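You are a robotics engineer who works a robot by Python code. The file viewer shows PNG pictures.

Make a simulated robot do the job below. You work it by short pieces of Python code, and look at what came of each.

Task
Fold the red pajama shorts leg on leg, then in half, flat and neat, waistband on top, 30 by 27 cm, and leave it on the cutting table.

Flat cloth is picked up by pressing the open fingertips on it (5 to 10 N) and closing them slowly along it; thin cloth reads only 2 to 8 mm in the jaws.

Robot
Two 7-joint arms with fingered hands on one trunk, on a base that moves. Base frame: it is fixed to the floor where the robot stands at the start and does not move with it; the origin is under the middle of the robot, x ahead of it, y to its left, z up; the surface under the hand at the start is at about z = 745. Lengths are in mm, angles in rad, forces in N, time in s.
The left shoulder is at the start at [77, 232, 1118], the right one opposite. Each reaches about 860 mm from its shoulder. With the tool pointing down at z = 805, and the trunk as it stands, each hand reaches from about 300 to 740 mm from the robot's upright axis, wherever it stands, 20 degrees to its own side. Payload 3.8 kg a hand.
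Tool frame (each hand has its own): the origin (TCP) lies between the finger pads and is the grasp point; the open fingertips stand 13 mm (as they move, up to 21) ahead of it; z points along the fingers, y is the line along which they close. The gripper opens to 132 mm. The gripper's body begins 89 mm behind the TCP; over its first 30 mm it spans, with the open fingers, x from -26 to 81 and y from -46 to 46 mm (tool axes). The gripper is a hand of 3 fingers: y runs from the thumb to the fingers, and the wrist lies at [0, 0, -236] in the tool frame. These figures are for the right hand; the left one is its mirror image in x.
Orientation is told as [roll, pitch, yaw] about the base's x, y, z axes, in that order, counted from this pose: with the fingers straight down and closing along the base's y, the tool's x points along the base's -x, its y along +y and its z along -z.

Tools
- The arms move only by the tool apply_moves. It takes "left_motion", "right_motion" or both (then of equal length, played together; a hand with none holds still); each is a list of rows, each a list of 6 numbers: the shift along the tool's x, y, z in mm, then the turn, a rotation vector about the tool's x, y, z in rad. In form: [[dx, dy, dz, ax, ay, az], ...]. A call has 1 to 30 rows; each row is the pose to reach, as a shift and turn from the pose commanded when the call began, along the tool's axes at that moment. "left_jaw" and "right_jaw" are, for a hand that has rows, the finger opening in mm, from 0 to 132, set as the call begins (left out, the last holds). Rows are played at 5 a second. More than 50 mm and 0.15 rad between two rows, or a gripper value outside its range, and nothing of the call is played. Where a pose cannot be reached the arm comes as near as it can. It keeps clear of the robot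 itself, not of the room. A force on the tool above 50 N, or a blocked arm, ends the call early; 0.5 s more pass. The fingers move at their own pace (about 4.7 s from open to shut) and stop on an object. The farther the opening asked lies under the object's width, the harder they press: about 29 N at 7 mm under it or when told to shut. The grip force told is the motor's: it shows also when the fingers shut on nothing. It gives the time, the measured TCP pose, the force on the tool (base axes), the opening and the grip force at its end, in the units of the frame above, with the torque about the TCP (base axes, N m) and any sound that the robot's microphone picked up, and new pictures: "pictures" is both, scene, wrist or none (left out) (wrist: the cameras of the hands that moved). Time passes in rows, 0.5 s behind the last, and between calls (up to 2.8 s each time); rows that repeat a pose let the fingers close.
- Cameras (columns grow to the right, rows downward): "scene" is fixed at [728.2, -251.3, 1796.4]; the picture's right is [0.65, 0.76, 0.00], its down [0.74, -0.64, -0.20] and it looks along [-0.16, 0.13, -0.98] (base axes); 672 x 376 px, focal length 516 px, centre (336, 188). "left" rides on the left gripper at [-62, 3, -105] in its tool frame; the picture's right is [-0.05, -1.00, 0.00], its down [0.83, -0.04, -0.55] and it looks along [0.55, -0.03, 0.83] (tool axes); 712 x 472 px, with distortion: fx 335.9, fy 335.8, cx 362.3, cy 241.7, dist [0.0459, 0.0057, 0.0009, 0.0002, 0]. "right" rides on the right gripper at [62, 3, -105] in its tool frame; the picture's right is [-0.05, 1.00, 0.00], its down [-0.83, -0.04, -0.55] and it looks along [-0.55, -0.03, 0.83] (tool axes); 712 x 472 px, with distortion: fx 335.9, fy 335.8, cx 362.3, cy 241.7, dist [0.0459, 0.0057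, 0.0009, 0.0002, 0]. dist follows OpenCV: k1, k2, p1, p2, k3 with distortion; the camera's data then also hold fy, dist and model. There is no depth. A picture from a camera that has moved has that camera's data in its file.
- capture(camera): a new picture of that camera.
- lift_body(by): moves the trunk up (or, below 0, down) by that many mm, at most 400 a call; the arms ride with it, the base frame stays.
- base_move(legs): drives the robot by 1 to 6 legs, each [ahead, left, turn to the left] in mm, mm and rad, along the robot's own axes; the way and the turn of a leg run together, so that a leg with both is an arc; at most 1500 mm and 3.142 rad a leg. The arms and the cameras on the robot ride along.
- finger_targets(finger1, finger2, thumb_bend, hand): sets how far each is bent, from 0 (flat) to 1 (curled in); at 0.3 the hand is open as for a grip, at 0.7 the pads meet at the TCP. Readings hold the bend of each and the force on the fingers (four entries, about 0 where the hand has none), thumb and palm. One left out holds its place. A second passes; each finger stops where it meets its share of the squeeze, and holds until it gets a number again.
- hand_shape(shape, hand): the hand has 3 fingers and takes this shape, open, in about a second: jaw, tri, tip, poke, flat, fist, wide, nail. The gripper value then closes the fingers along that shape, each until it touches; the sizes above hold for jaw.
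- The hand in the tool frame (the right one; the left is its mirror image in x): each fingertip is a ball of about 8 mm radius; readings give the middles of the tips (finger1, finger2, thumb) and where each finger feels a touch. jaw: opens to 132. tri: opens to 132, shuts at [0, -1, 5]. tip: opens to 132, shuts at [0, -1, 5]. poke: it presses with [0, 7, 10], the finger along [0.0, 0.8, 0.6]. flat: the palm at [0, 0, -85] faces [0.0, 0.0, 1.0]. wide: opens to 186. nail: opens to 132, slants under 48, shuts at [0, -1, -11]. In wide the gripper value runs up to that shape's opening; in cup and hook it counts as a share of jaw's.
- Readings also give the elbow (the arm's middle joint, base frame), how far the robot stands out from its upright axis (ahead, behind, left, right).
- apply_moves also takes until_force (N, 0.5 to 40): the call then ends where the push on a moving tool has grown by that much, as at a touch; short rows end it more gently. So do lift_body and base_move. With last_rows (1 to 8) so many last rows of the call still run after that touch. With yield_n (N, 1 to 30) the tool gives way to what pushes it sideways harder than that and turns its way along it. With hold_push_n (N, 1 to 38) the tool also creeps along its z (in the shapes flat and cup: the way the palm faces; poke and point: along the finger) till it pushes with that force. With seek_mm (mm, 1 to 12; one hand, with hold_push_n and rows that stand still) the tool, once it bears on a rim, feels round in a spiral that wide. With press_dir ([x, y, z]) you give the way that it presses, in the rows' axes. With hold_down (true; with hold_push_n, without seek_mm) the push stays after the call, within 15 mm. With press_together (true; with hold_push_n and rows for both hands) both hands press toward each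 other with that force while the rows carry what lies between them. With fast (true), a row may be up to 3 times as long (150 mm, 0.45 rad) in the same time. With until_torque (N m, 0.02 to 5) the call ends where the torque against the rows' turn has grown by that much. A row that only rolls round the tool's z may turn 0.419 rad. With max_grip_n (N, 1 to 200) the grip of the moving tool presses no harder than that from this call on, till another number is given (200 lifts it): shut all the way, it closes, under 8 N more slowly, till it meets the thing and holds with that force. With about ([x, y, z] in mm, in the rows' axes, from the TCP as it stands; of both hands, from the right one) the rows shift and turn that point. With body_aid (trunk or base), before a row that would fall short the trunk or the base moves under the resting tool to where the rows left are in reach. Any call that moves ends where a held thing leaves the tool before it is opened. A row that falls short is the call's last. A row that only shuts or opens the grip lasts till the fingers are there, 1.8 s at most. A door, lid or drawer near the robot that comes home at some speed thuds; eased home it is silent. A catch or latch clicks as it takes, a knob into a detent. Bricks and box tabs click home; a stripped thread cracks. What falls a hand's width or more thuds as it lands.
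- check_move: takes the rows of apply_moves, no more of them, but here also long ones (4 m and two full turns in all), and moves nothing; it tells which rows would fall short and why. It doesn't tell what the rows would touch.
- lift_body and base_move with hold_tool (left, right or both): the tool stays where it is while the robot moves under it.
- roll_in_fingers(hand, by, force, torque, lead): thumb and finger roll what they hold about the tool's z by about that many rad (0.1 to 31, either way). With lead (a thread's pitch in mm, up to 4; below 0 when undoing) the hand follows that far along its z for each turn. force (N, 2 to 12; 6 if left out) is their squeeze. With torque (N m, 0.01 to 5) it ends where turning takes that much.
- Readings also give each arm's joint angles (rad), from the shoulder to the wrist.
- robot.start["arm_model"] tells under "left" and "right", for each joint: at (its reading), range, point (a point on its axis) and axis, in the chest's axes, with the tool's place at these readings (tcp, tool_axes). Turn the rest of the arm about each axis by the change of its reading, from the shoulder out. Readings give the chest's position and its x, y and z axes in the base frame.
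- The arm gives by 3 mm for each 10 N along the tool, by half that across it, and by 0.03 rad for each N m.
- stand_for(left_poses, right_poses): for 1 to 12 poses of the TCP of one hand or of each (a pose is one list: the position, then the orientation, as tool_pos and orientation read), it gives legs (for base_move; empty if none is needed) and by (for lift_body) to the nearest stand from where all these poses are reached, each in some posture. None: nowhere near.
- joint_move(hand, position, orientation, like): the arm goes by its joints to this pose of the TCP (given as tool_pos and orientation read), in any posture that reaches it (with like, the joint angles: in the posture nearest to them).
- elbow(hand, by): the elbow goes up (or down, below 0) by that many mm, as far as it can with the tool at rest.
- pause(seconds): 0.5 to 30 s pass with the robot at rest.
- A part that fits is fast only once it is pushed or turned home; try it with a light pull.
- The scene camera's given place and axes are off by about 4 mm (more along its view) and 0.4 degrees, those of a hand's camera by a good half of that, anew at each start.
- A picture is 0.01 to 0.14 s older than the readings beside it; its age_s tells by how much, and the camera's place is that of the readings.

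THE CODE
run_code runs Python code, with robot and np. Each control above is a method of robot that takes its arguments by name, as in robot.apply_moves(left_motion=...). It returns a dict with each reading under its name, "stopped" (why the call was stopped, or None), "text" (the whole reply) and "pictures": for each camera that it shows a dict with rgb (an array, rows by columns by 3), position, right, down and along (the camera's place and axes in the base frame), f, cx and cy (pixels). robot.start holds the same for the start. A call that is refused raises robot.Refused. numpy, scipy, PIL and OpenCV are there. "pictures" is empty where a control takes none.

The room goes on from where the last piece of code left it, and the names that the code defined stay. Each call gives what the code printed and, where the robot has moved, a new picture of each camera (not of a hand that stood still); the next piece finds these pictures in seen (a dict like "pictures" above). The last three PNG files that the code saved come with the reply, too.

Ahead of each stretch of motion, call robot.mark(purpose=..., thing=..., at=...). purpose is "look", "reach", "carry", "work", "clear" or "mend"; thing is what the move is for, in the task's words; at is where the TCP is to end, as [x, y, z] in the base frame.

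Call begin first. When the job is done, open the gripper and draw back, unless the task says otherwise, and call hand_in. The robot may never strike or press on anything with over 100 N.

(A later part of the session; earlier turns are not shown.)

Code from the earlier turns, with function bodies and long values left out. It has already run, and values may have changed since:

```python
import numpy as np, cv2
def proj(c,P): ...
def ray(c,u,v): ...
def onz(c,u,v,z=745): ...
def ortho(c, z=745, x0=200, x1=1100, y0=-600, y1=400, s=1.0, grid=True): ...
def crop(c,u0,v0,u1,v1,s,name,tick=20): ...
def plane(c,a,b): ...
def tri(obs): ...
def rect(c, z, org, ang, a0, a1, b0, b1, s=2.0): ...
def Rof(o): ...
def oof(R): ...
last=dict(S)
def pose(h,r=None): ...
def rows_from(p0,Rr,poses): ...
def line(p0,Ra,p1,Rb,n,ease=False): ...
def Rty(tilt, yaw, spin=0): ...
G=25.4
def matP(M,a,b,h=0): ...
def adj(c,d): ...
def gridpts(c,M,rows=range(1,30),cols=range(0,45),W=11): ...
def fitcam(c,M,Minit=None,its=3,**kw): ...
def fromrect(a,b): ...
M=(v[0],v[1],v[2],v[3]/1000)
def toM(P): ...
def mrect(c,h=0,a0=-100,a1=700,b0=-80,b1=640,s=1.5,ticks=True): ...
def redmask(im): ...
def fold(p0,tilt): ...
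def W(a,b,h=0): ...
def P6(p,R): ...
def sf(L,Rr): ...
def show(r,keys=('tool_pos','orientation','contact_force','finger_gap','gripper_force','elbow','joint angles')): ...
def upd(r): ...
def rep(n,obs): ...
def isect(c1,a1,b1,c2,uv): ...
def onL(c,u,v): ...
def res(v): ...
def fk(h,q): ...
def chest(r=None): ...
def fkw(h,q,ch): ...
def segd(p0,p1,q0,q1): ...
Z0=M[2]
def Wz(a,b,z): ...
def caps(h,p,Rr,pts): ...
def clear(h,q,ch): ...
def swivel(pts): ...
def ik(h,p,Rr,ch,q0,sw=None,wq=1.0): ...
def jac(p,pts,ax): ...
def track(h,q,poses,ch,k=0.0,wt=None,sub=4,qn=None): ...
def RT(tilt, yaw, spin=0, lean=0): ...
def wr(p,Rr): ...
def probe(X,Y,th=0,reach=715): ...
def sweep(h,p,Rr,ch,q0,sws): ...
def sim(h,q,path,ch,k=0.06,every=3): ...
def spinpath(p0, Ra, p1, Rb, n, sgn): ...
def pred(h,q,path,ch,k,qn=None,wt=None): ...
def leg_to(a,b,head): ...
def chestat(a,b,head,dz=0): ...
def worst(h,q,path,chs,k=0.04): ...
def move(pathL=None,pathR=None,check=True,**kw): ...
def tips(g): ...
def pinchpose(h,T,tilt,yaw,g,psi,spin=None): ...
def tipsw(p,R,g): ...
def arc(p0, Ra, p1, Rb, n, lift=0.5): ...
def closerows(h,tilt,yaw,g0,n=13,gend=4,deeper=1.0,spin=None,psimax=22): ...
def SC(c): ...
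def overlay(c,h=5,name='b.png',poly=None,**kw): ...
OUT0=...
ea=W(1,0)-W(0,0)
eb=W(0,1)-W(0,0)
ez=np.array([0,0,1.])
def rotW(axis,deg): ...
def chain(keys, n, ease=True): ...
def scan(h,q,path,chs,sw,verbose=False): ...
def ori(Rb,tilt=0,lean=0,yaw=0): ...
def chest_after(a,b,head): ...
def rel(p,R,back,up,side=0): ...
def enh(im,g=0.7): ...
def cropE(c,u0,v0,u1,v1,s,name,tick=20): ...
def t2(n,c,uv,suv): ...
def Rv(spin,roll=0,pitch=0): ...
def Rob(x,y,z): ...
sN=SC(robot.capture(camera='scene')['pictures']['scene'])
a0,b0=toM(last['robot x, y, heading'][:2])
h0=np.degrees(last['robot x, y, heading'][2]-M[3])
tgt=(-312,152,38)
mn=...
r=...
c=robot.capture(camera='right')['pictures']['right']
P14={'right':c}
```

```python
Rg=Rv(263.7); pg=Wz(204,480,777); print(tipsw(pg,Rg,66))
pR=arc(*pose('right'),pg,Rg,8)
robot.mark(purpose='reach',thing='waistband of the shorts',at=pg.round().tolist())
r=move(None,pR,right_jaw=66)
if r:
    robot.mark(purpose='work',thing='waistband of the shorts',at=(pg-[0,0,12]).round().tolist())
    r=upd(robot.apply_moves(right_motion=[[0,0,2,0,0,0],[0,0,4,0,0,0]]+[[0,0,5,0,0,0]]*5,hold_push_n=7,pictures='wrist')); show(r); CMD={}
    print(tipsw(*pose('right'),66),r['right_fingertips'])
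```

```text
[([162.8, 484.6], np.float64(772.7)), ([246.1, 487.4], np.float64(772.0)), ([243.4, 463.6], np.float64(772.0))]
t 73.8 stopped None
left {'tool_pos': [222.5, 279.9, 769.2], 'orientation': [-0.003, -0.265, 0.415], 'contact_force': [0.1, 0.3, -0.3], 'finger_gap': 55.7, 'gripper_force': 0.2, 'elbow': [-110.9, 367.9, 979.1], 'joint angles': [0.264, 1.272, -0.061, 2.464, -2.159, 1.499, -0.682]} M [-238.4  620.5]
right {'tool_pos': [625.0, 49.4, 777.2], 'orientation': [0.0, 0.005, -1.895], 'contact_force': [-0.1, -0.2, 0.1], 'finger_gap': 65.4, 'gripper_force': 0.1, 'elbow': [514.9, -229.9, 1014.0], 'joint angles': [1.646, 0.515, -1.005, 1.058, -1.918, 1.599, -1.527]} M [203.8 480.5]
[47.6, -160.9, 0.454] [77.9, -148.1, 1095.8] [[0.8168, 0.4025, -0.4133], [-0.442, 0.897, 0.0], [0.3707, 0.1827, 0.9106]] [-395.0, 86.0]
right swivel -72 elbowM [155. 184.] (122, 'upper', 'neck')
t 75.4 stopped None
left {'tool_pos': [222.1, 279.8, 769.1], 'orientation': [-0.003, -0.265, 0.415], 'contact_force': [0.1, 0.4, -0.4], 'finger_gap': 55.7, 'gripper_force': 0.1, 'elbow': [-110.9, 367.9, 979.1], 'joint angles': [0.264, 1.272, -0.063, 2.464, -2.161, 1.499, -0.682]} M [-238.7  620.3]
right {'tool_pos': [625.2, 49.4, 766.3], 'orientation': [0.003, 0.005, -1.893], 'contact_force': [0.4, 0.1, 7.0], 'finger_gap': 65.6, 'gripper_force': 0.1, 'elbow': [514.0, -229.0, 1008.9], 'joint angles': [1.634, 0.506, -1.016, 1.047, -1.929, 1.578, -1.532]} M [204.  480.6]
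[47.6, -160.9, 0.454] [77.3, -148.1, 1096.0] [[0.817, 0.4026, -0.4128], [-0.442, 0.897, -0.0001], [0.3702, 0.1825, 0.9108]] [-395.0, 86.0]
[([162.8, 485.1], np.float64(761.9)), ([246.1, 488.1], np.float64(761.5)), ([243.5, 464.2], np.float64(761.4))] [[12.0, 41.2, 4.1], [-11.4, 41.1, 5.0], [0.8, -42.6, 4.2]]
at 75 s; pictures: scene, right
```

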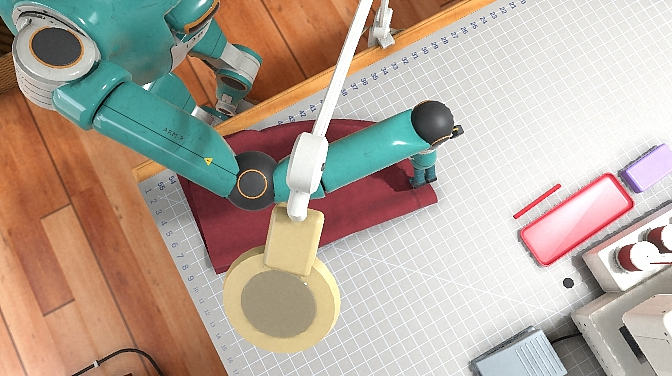

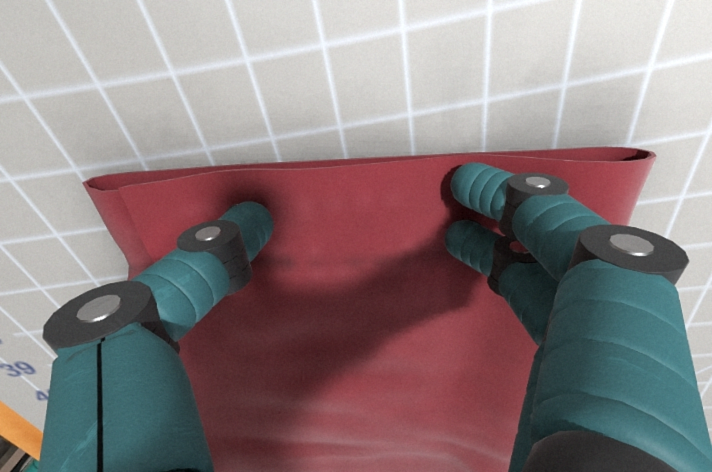

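```python
r=upd(robot.apply_moves(right_motion=[[0,0,0,0,0,0]]*15,right_jaw=0,hold_push_n=7,pictures='both')); show(r); CMD={}
print(r['right_fingertips'])
cropE(r['pictures']['right'],120,80,620,400,2.8,'a.png'); overlay(SC(r['pictures']['scene']),poly=[OUT0],a1=400,s=2)
```

```text
t 82.2 stopped None
left {'tool_pos': [222.2, 279.7, 769.4], 'orientation': [-0.003, -0.265, 0.415], 'contact_force': [0.1, 0.4, -0.3], 'finger_gap': 55.7, 'gripper_force': 0.1, 'elbow': [-110.9, 367.9, 979.1], 'joint angles': [0.264, 1.272, -0.061, 2.464, -2.159, 1.499, -0.682]} M [-238.6  620.2]
right {'tool_pos': [625.5, 49.3, 765.3], 'orientation': [0.0, 0.005, -1.894], 'contact_force': [-0.8, -1.3, 7.5], 'finger_gap': 7.2, 'gripper_force': 28.7, 'elbow': [514.0, -229.0, 1008.9], 'joint angles': [1.635, 0.504, -1.018, 1.037, -1.925, 1.576, -1.539]} M [204.3 480.5]
[47.6, -160.9, 0.454] [77.3, -148.2, 1096.0] [[0.8171, 0.4026, -0.4127], [-0.442, 0.897, 0.0], [0.3702, 0.1824, 0.9109]] [-395.0, 86.0]
[[12.5, 4.4, 4.8], [-12.2, 10.4, 3.8], [0.3, -13.7, 2.6]]
at 82 s; pictures: scene, right, a.png, b.png
```

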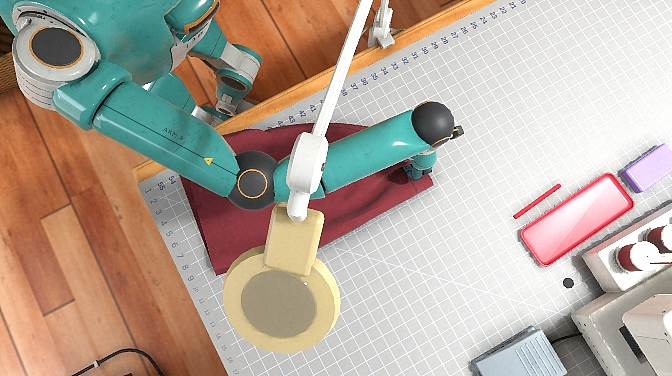

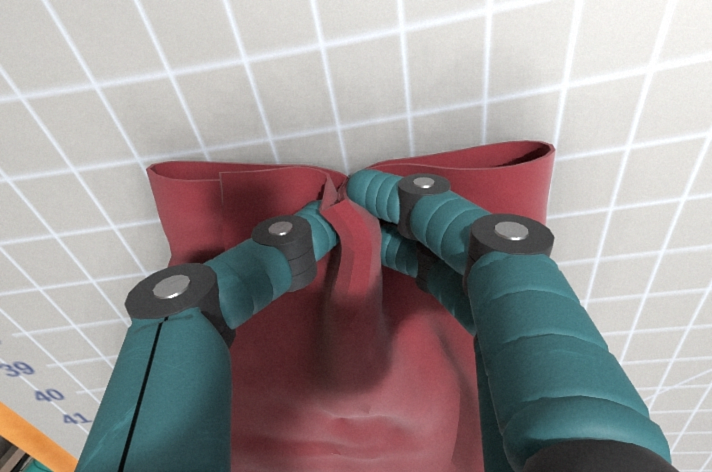

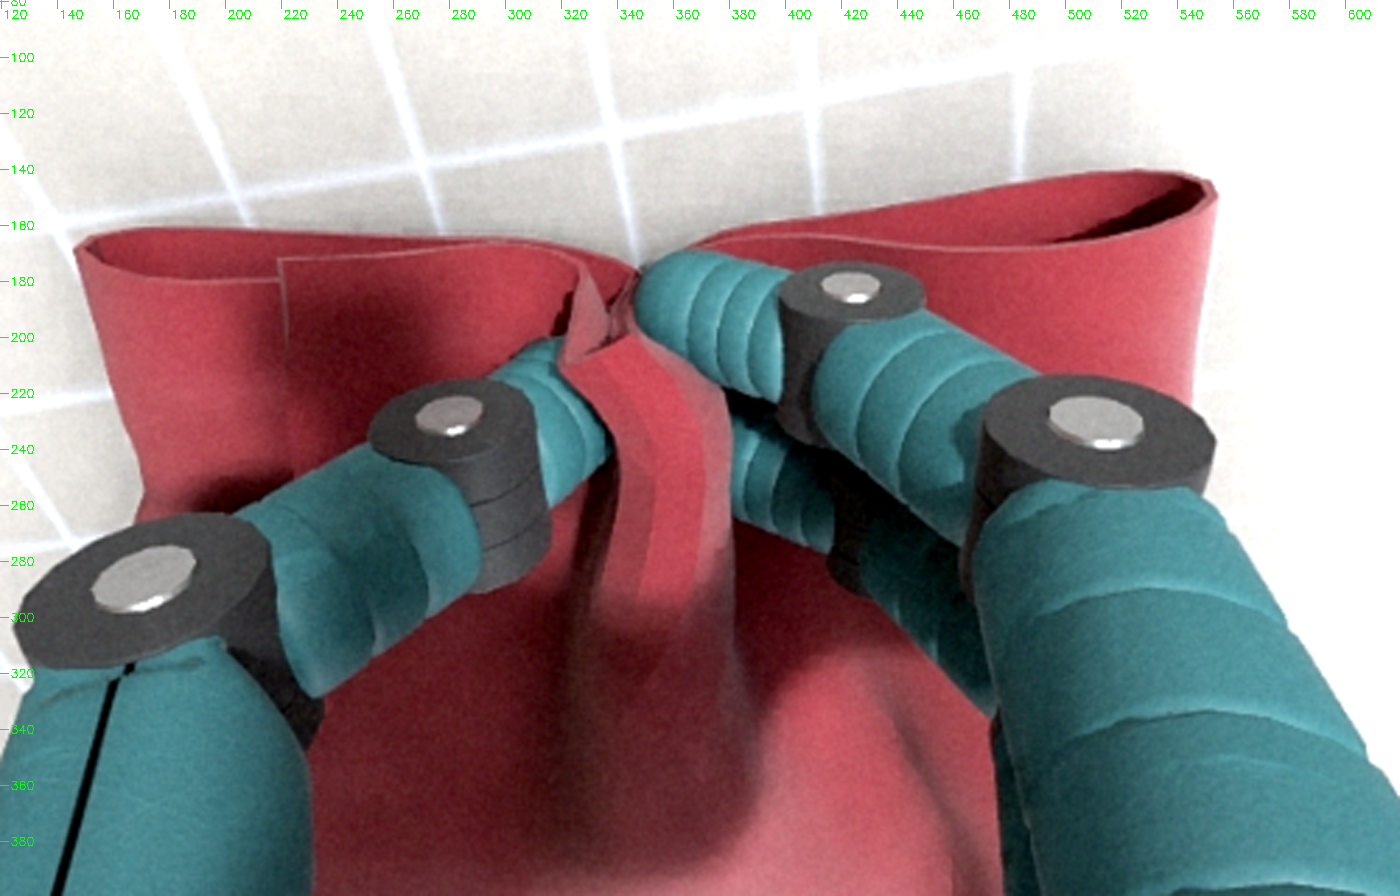

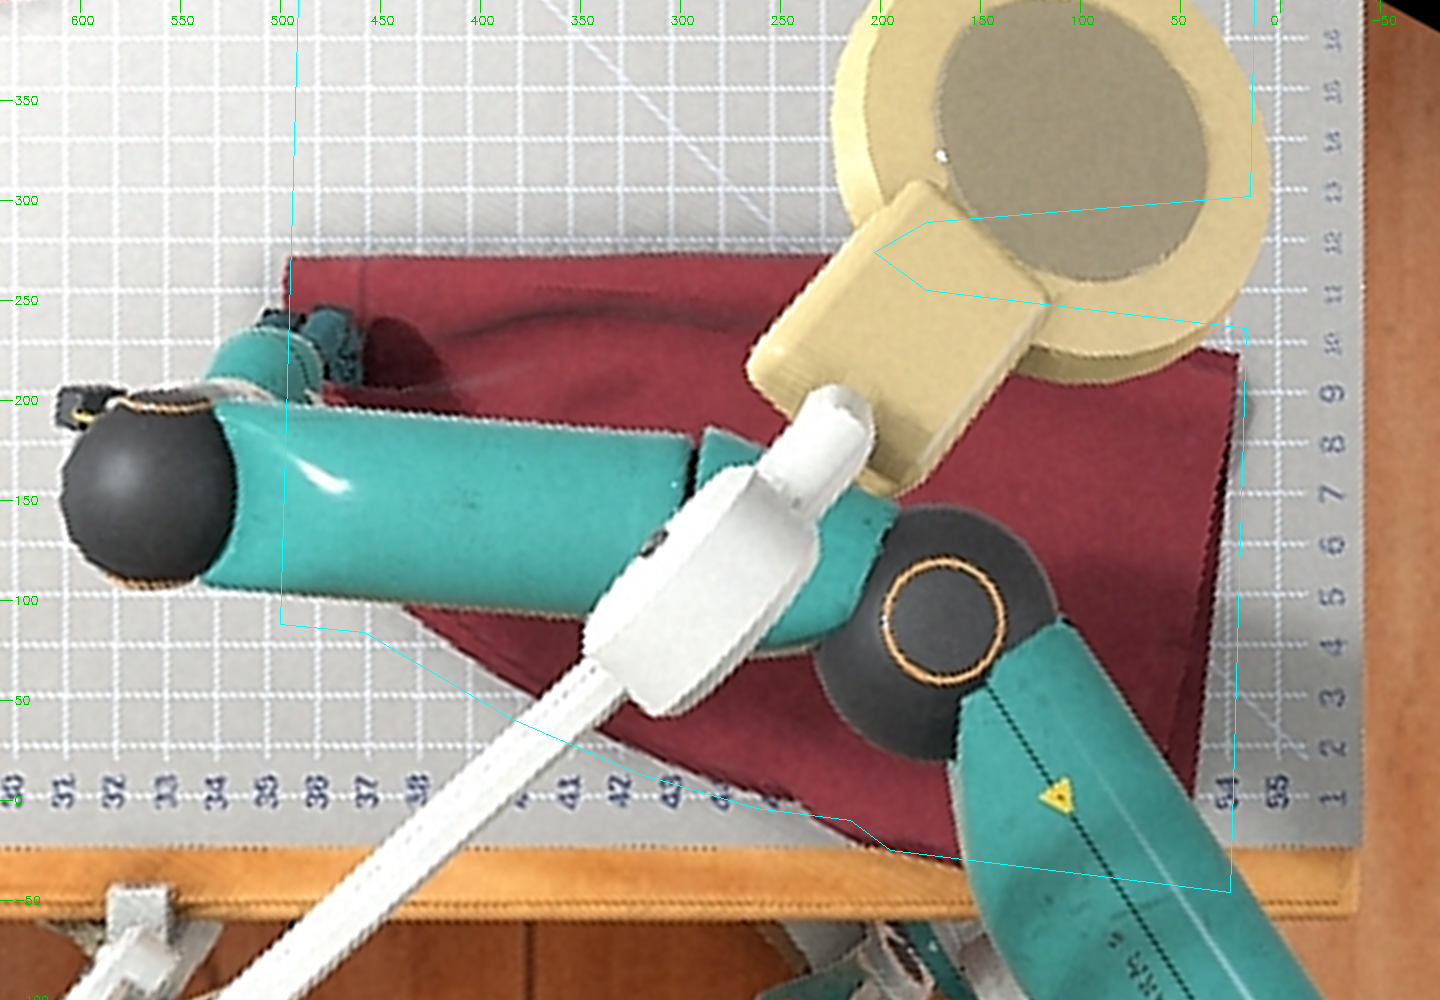

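```python
pr,Rr=pose('right'); Rg0=Rv(263.7); pg0=Wz(204,480,765)
dd=-0.24*ea-0.971*eb
def o2(tilt,yaw): return rotW(ez,yaw)@rotW(Rg0[:,1],tilt)@Rg0
print('fingers point',(toM(W(0,0)+100*o2(60,0)[:,2])).round())
def k2(s,z,tilt,yaw):
    p=pg0+s*dd; p[2]=z; return p,o2(tilt,yaw)
pA=chain([(pr,Rr),k2(14,808,6,-1),k2(52,866,18,-3),k2(108,905,32,-5)],13)
qA,*o=scan('right',last['right_joint angles'],pA,[chest()]*13,-72); print(o,qA.round(2)); print(scan('right',last['right_joint angles'],pA,[chest()]*13,-100)[1:])
ch=chest(); ch2=(ch[0]+170*dd,ch[1])
pC=chain([k2(278,905,32,-5),k2(335,876,52,-9),k2(380,825,70,-13),k2(398,787,72,-14)],12)
print(scan('right',qA,pC,[ch2]*12,-72,True)[1:])
robot.mark(purpose='work',thing='waistband of the shorts',at=pA[-1][0].round().tolist())
r=move(None,pA,pictures='both')
if r: print(r['right_fingertips']); overlay(SC(r['pictures']['scene']),poly=[OUT0],a1=400,s=2)
```

```text
fingers point [10. 86.]
[(57, 'fore', 'lamparm'), np.float64(0.0), 214] [ 1.29  1.12 -0.63  2.12 -1.93  1.37 -1.1 ]
((22, 'upper', 'head'), np.float64(0.0), 214)
    [135. 201.] 902 el [ 159. -215.] 1013 wr [107.  68.] 1095 (136, 'fore', 'head') [ 1.2   1.15 -0.58  2.18 -1.97  1.32 -1.09]
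    [132. 190.] 897 el [ 150. -239.] 1003 wr [99. 45.] 1081 (154, 'fore', 'head') [ 1.09  1.18 -0.52  2.25 -2.04  1.25 -1.07]
    [129. 177.] 891 el [ 137. -267.] 990 wr [91. 19.] 1062 (176, 'fore', 'head') [ 0.94  1.2  -0.44  2.32 -2.13  1.17 -1.05]
    [126. 164.] 882 el [ 118. -297.] 975 wr [81. -7.] 1040 (197, 'cam', 'head') [ 0.77  1.21 -0.35  2.38 -2.23  1.07 -1.04]
    [123. 151.] 873 el [  94. -325.] 959 wr [ 71. -32.] 1014 (211, 'cam', 'head') [ 0.6   1.2  -0.28  2.43 -2.36  0.95 -1.03]
    [120. 138.] 861 el [  68. -350.] 945 wr [ 62. -54.] 986 (227, 'cam', 'head') [ 0.43  1.17 -0.23  2.45 -2.5   0.83 -1.03]
    [117. 126.] 847 el [  39. -372.] 931 wr [ 52. -74.] 955 (246, 'cam', 'head') [ 0.29  1.12 -0.21  2.45 -2.64  0.7  -1.02]
    [114. 116.] 833 el [  10. -387.] 920 wr [ 44. -90.] 924 (266, 'cam', 'head') [ 0.17  1.07 -0.21  2.42 -2.79  0.55 -1.  ]
    [112. 108.] 820 el [ -19. -395.] 903 wr [  38. -102.] 900 (284, 'cam', 'head') [ 0.09  0.99 -0.19  2.39 -2.83  0.46 -1.07]
    [110. 102.] 807 el [ -36. -399.] 896 wr [  35. -109.] 884 (297, 'cam', 'head') [ 0.05  0.95 -0.19  2.36 -2.83  0.4  -1.12]
    [109.  97.] 796 el [ -48. -401.] 891 wr [  33. -114.] 871 (308, 'cam', 'head') [ 0.02  0.91 -0.19  2.33 -2.83  0.36 -1.17]
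    [108.  94.] 787 el [ -57. -402.] 887 wr [  31. -118.] 860 (317, 'cam', 'head') [ 0.    0.89 -0.2   2.31 -2.83  0.32 -1.2 ]
((136, 'fore', 'head'), np.float64(0.3), 159)
t 85.3 stopped None
left {'tool_pos': [222.5, 279.8, 769.3], 'orientation': [-0.003, -0.265, 0.415], 'contact_force': [0.1, 0.4, -0.4], 'finger_gap': 55.7, 'gripper_force': 0.1, 'elbow': [-110.9, 367.9, 979.1], 'joint angles': [0.264, 1.272, -0.061, 2.464, -2.159, 1.497, -0.682]} M [-238.3  620.4]
right {'tool_pos': [576.7, -48.3, 902.2], 'orientation': [-0.002, 0.553, -1.982], 'contact_force': [-0.2, -0.6, -0.9], 'finger_gap': 7.0, 'gripper_force': 29.3, 'elbow': [519.0, -451.0, 1025.0], 'joint angles': [1.3, 1.133, -0.656, 2.117, -1.925, 1.353, -1.093]} M [177.3 374.8]
[47.6, -160.9, 0.454] [77.8, -148.2, 1095.9] [[0.8168, 0.4026, -0.4132], [-0.442, 0.897, 0.0002], [0.3707, 0.1825, 0.9107]] [-395.0, 86.0]
right swivel -73 elbowM [206. -31.] (71, 'fore', 'lamparm')
[[12.5, 4.4, 4.8], [-11.6, 8.6, 4.0], [-0.3, -12.7, 3.1]]
at 85 s; pictures: scene, right, b.png
```

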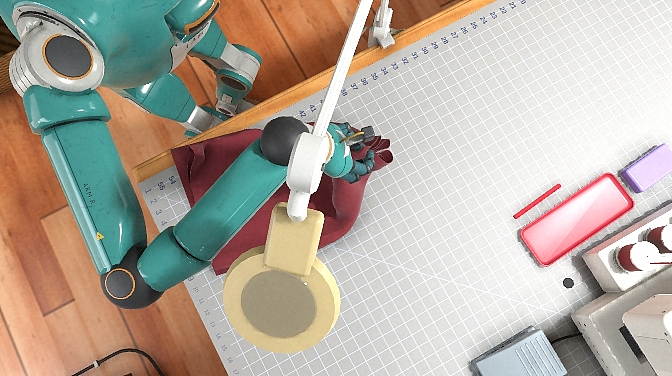

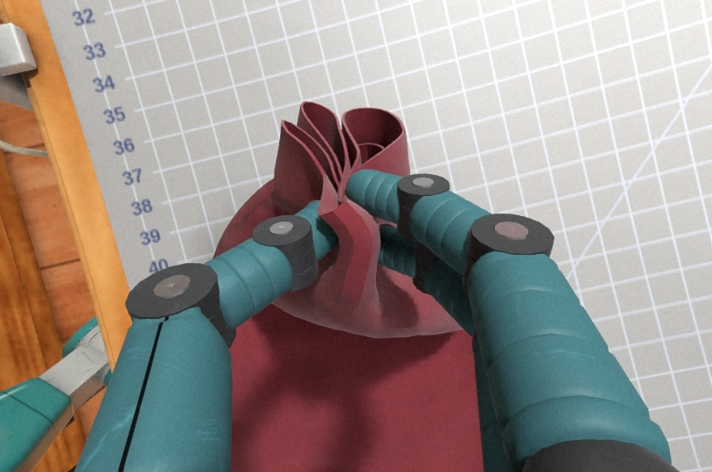

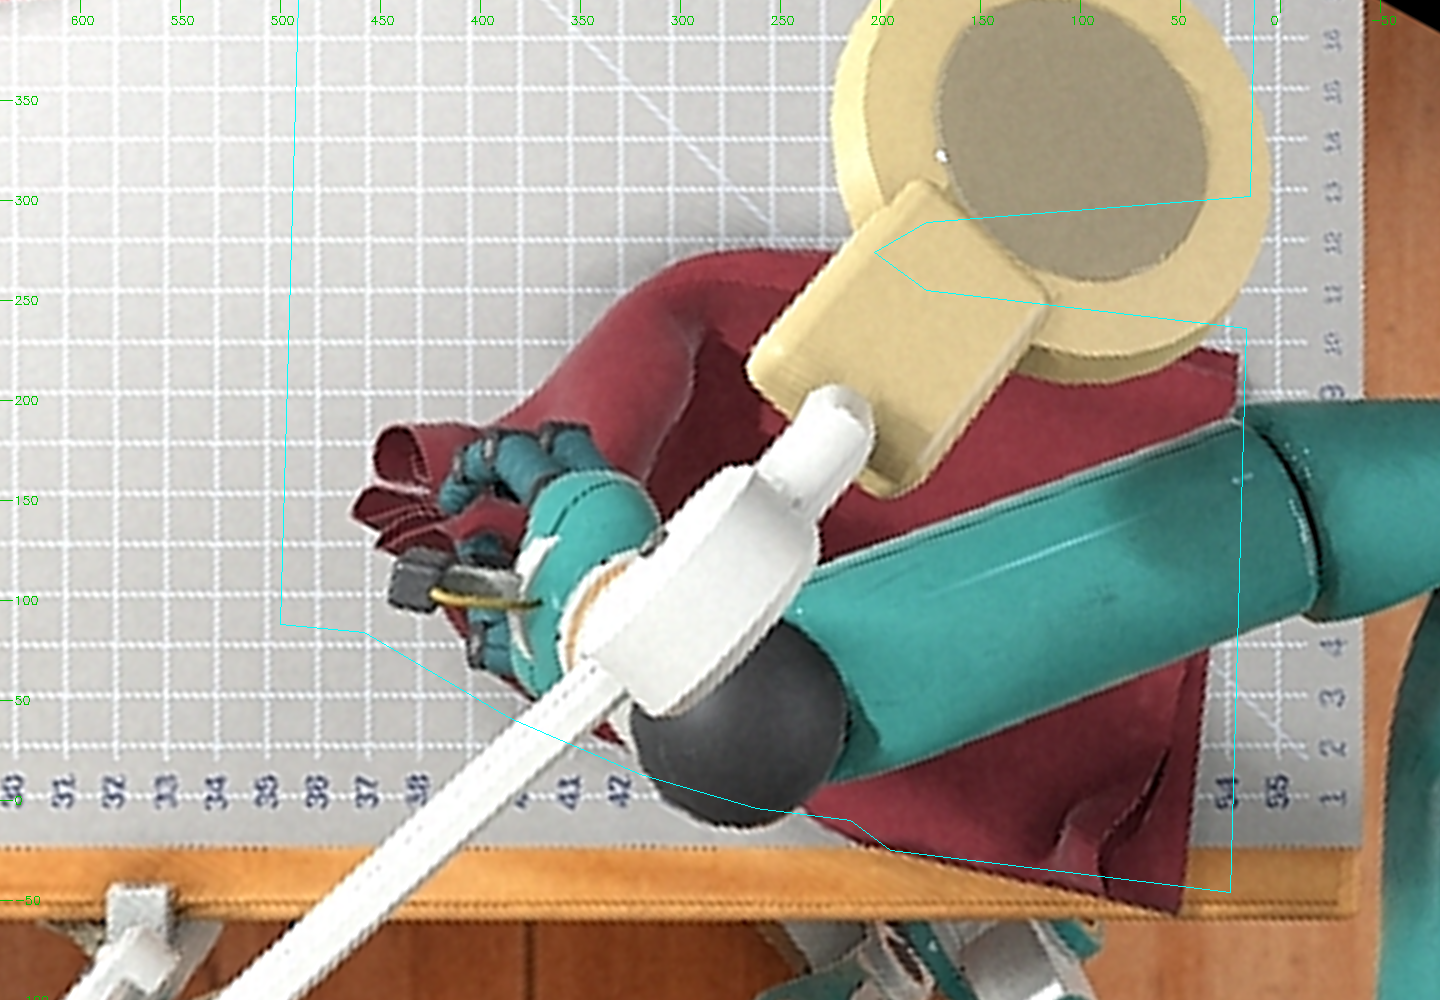

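```python
a0,b0=toM(last['robot x, y, heading'][:2]); h0=np.degrees(last['robot x, y, heading'][2]-M[3]); tgt=(a0-0.25*175,b0-0.968*175,h0)
for s in np.linspace(0,1,5):
    a,b=a0+(tgt[0]-a0)*s,b0+(tgt[1]-b0)*s; c=chest_after(a,b,h0); print(round(np.hypot(a+12,b-25)),clear('left',last['left_joint angles'],c),clear('right',last['right_joint angles'],c))
robot.mark(purpose='work',thing='waistband of the shorts',at=(pose('right')[0]+175*dd).round().tolist())
r=upd(robot.base_move(legs=[leg_to(*tgt)])); show(r); CMD={}
print(toM(r['robot x, y, heading'][:2]),np.degrees(r['robot x, y, heading'][2]-M[3]))
overlay(SC(r['pictures']['scene']),poly=[OUT0],a1=400,s=2)
```

```text
330 (100, 'fingers', 'clamp') (71, 'fore', 'lamparm')
326 (104, 'fingers', 'clamp') (78, 'fore', 'neck')
329 (113, 'cam', 'clamp') (92, 'fore', 'neck')
337 (132, 'cam', 'clamp') (112, 'fore', 'head')
350 (159, 'cam', 'clamp') (128, 'fore', 'head')
t 87.2 stopped None
left {'tool_pos': [145.0, 123.6, 769.4], 'orientation': [-0.003, -0.265, 0.415], 'contact_force': [0.3, 0.2, -0.4], 'finger_gap': 55.7, 'gripper_force': 0.1, 'elbow': [-188.9, 212.0, 979.1], 'joint angles': [0.264, 1.272, -0.061, 2.464, -2.159, 1.499, -0.682]} M [-281.   451.3]
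right {'tool_pos': [499.1, -203.7, 901.4], 'orientation': [-0.002, 0.552, -1.982], 'contact_force': [-0.1, -0.6, -1.2], 'finger_gap': 7.0, 'gripper_force': 29.4, 'elbow': [441.0, -606.1, 1025.0], 'joint angles': [1.3, 1.131, -0.658, 2.115, -1.927, 1.353, -1.094]} M [134.4 206.5]
[-36.3, -320.9, 0.458] [-0.0, -304.5, 1096.0] [[0.8169, 0.4027, -0.4131], [-0.442, 0.897, 0.0004], [0.3707, 0.1823, 0.9107]] [-396.0, 86.0]
[-363.95829565  -21.52838494] 38.47742720602839
at 87 s; pictures: scene, right, left, b.png
```

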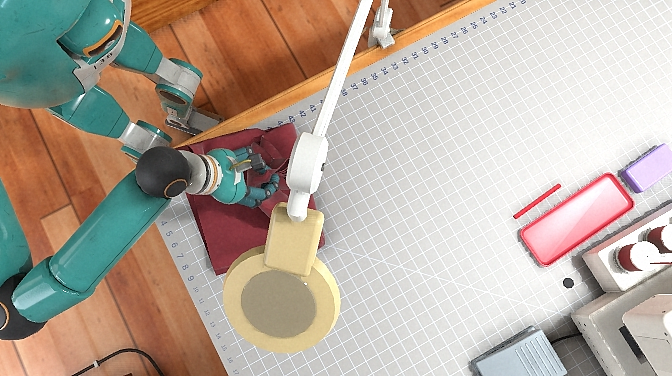

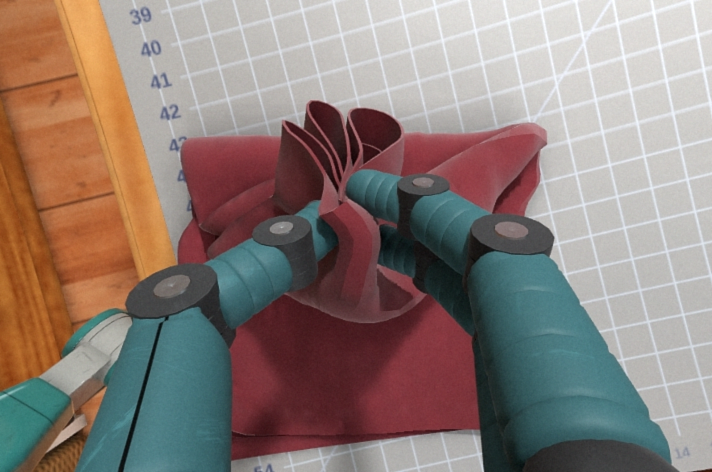

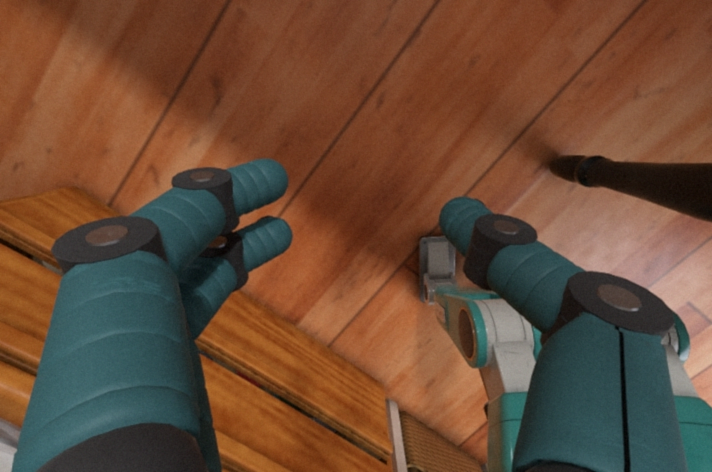

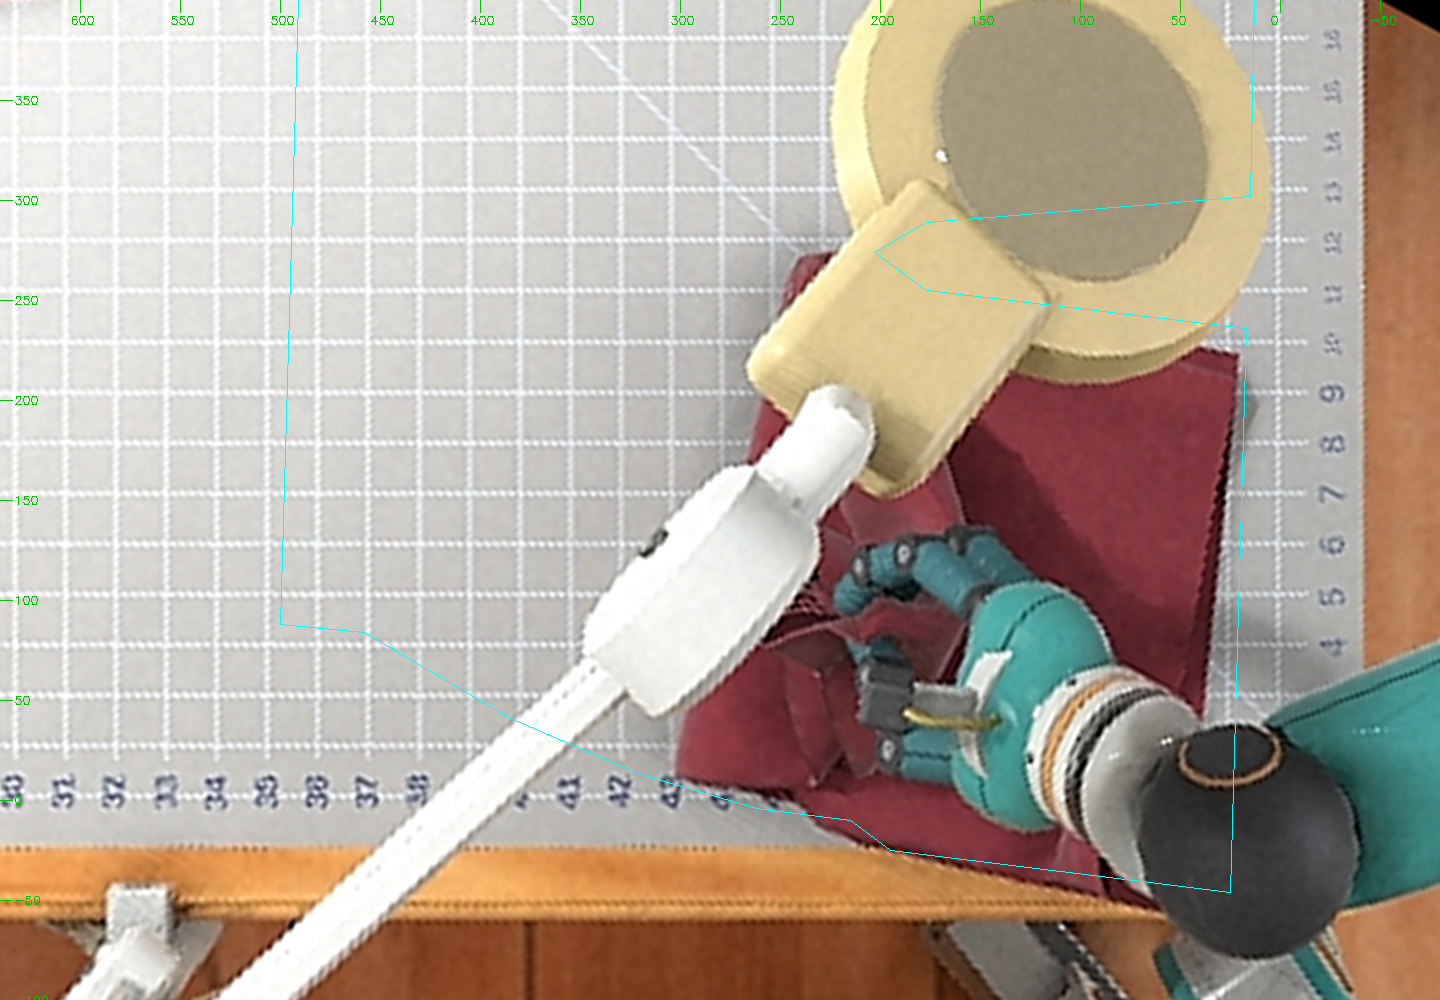

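```python
pr,Rr=pose('right')
def kk(a,b,z,tilt,yaw): return Wz(a,b,z),o2(tilt,yaw)
for yaw in (-4,-14,-24):
    o=[]
    for tl_ in (70,80,90,100,110,120):
        pC=chain([(pr,Rr),kk(122,158,890,32+(tl_-32)*0.55,(-5+yaw)/2),kk(110,108,838,tl_,yaw)],14)
        t=robot.check_move(right_motion=rows_from(pr,Rr,pC))['text']
        o.append((tl_,'ok' if 'every row' in t else t.split('short: ')[1][:95]))
    print(yaw); [print('   ',x) for x in o]
```

```text
-4
    (70, 'ok')
    (80, 'ok')
    (90, 'ok')
    (100, 'ok')
    (110, 'ok')
    (120, 'ok')
-14
    (70, 'ok')
    (80, 'ok')
    (90, 'ok')
    (100, 'ok')
    (110, 'ok')
    (120, 'ok')
-24
    (70, 'row 8, 9, 10, 11, 12, 13, 14 (row 8: joint 4 at its end (1 is at the shoulder); short by 4.0 mm')
    (80, 'ok')
    (90, 'ok')
    (100, 'ok')
    (110, 'ok')
    (120, 'ok')
at 88 s; pictures: scene
```

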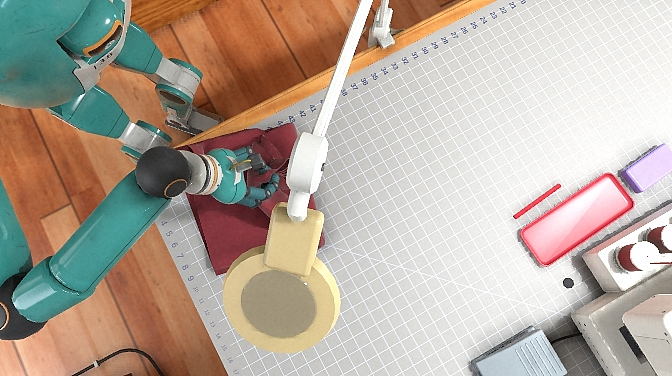

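```python
pC=chain([(pr,Rr),kk(123,160,894,72,-8),kk(112,114,Z0+106,108,-12)],15)
p,R=pC[-1]
for dz,rad in((89,28),(138,35),(170,36),(200,36),(236,40)):
    q=p-dz*R[:,2]; print(dz,toM(q).round(),round(q[2]-Z0-rad))
robot.mark(purpose='work',thing='waistband of the shorts',at=p.round().tolist())
r=move(None,pC,pictures='both')
if r: print(r['right_fingertips']); P15=r['pictures']; overlay(SC(r['pictures']['scene']),poly=[OUT0],a1=400,s=2)
```

```text
89 [85. 34.] 50
138 [ 71. -11.] 28
170 [ 61. -40.] 17
200 [ 52. -67.] 8
236 [ 42. -99.] -7
t 91.1 stopped None
left {'tool_pos': [145.0, 123.7, 769.2], 'orientation': [-0.003, -0.265, 0.415], 'contact_force': [0.0, 0.5, -0.3], 'finger_gap': 55.7, 'gripper_force': 0.0, 'elbow': [-189.0, 211.0, 978.9], 'joint angles': [0.264, 1.272, -0.063, 2.464, -2.161, 1.497, -0.682]} M [-281.   451.4]
right {'tool_pos': [457.2, -289.9, 852.2], 'orientation': [3.13, 1.258, 1.023], 'contact_force': [-1.2, -1.7, -0.3], 'finger_gap': 6.9, 'gripper_force': 29.5, 'elbow': [183.9, -727.0, 851.0], 'joint angles': [0.108, 0.775, -0.335, 2.032, -2.569, -0.469, -1.6]} M [111.8 113.4]
[-36.4, -321.2, 0.458] [-0.1, -304.5, 1096.1] [[0.8169, 0.4026, -0.413], [-0.442, 0.897, 0.0], [0.3705, 0.1825, 0.9107]] [-396.0, 86.0]
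right swivel -63 elbowM [ -63. -372.] (292, 'fingers', 'head')
[[11.8, 3.2, 4.9], [-11.7, 8.0, 3.2], [-0.3, -12.7, 3.1]]
at 91 s; pictures: scene, right, b.png
```

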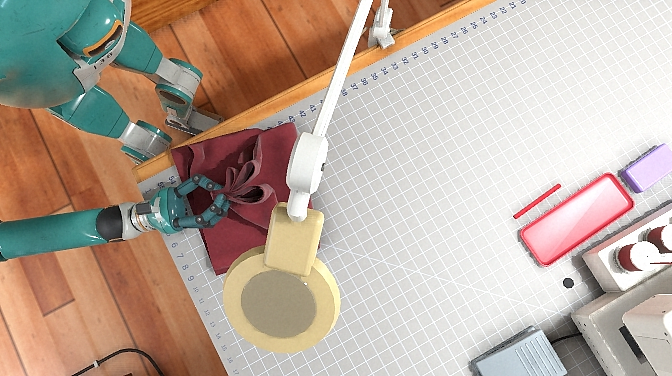

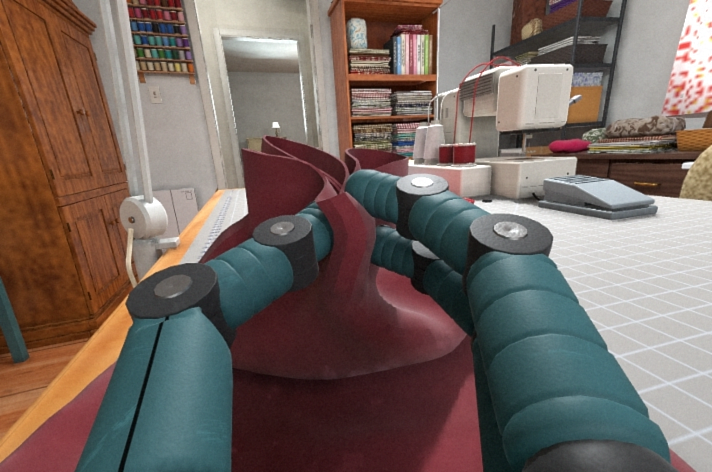

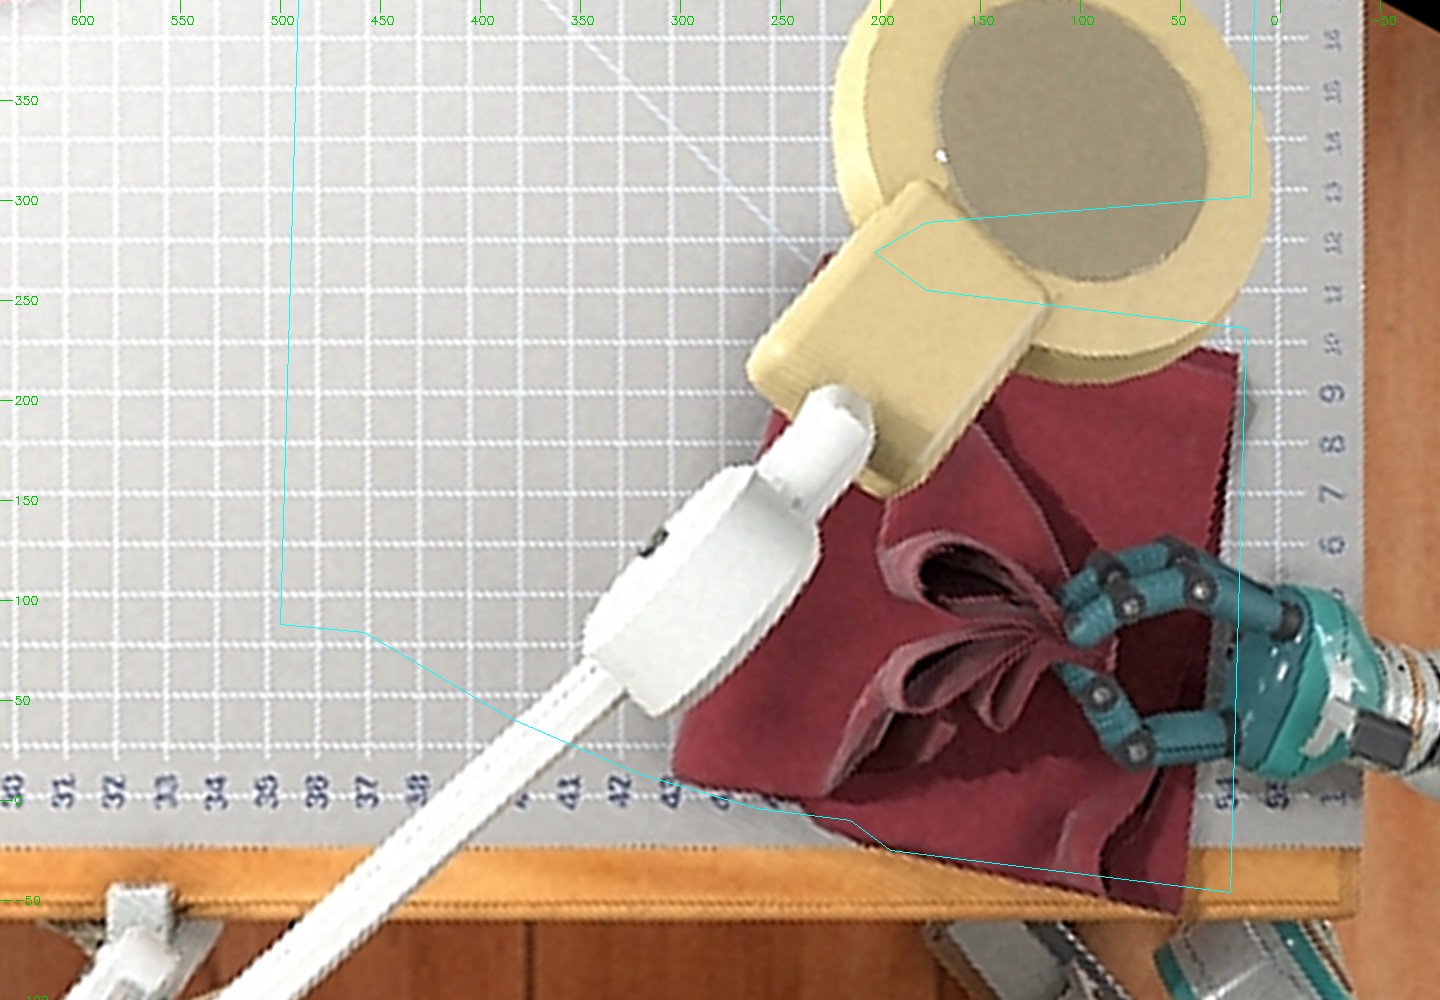

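```python
pC=line(*CMD['right'],*kk(107,99,Z0+128,117,-12),5,True)
p,R=pC[-1]
ax=[p-d*R[:,2] for d in range(80,300,10)]
print(min(np.hypot(max(-42-toM(q)[1],0),max(q[2]-Z0,0)) for q in ax))
robot.mark(purpose='work',thing='waistband of the shorts',at=p.round().tolist())
r=move(None,pC,pictures='both')
if r: P16=r['pictures']; overlay(SC(r['pictures']['scene']),h=60,a1=330,b1=360,s=3)
```

```text
46.1695586402534
t 92.5 stopped None
left {'tool_pos': [144.9, 123.7, 769.1], 'orientation': [-0.003, -0.265, 0.415], 'contact_force': [0.1, 0.4, -0.4], 'finger_gap': 55.7, 'gripper_force': 0.0, 'elbow': [-189.0, 211.0, 978.9], 'joint angles': [0.264, 1.272, -0.063, 2.464, -2.161, 1.497, -0.682]} M [-281.1  451.4]
right {'tool_pos': [449.4, -302.9, 874.2], 'orientation': [-3.136, 1.098, 1.044], 'contact_force': [-1.1, -1.4, -0.7], 'finger_gap': 7.0, 'gripper_force': 29.3, 'elbow': [200.0, -729.9, 859.0], 'joint angles': [0.141, 0.829, -0.415, 1.993, -2.489, -0.703, -1.665]} M [106.9  99. ]
[-36.4, -321.2, 0.458] [-0.1, -304.4, 1096.1] [[0.8169, 0.4025, -0.4131], [-0.442, 0.897, 0.0], [0.3706, 0.1826, 0.9107]] [-396.0, 86.0]
right swivel -68 elbowM [ -46. -371.] (277, 'fingers', 'head')
at 92 s; pictures: scene, right, b.png
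```

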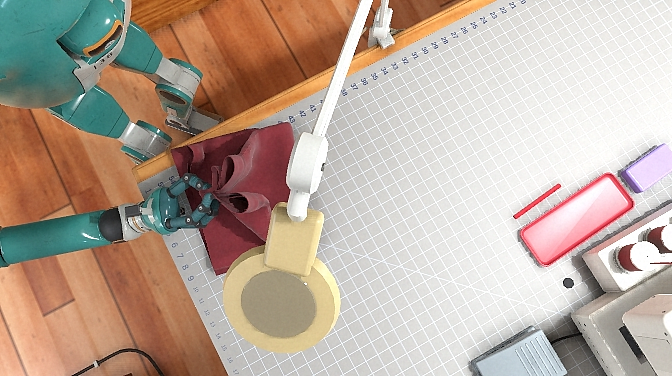

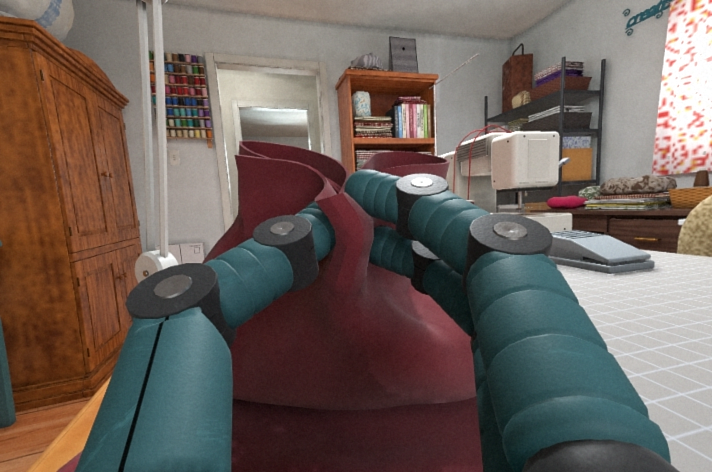

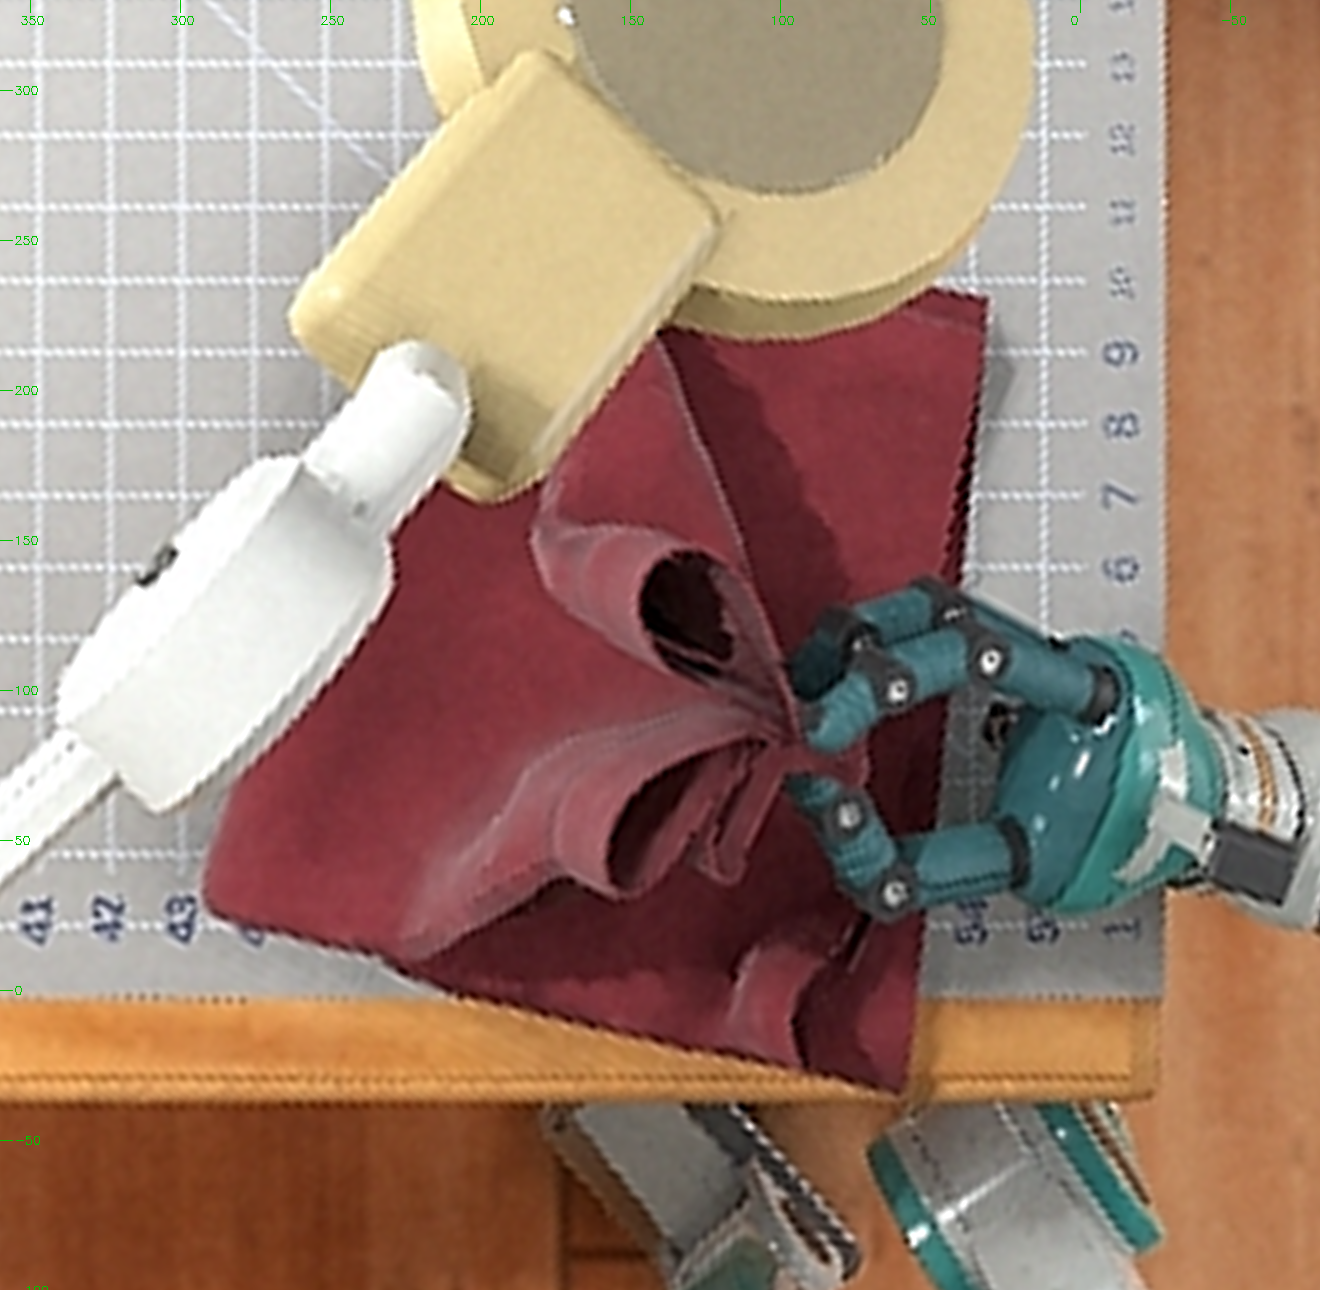

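```python
pC=chain([CMD['right'],kk(104,87,Z0+112,114,-12),kk(101,77,Z0+93,110,-12)],5)
print([round(min(np.hypot(max(-42-toM(q)[1],0),max(q[2]-Z0,0)) for q in [p-d*R[:,2] for d in range(80,300,10)])) for p,R in pC])
robot.mark(purpose='work',thing='waistband of the shorts',at=pC[-1][0].round().tolist())
r=move(None,pC,pictures='both')
if r: P17=r['pictures']; overlay(SC(r['pictures']['scene']),h=10,a1=330,b1=360,s=3)
```

```text
[47, 47, 47, 46, 44]
t 93.9 stopped None
left {'tool_pos': [144.9, 123.7, 769.1], 'orientation': [-0.003, -0.265, 0.415], 'contact_force': [0.1, 0.3, -0.3], 'finger_gap': 55.7, 'gripper_force': 0.1, 'elbow': [-189.0, 211.0, 978.9], 'joint angles': [0.264, 1.272, -0.063, 2.464, -2.161, 1.497, -0.682]} M [-281.1  451.4]
right {'tool_pos': [438.9, -323.2, 839.6], 'orientation': [-3.138, 1.224, 1.038], 'contact_force': [-1.0, -1.2, -0.4], 'finger_gap': 7.0, 'gripper_force': 28.8, 'elbow': [186.9, -752.0, 876.9], 'joint angles': [0.054, 0.883, -0.414, 2.002, -2.48, -0.672, -1.667]} M [100.9  76.9]
[-36.4, -321.2, 0.458] [-0.1, -304.4, 1096.1] [[0.8169, 0.4026, -0.413], [-0.442, 0.897, 0.0], [0.3705, 0.1826, 0.9107]] [-396.0, 86.0]
right swivel -77 elbowM [ -54. -396.] (309, 'fingers', 'head')
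at 94 s; pictures: scene, right, b.png
```

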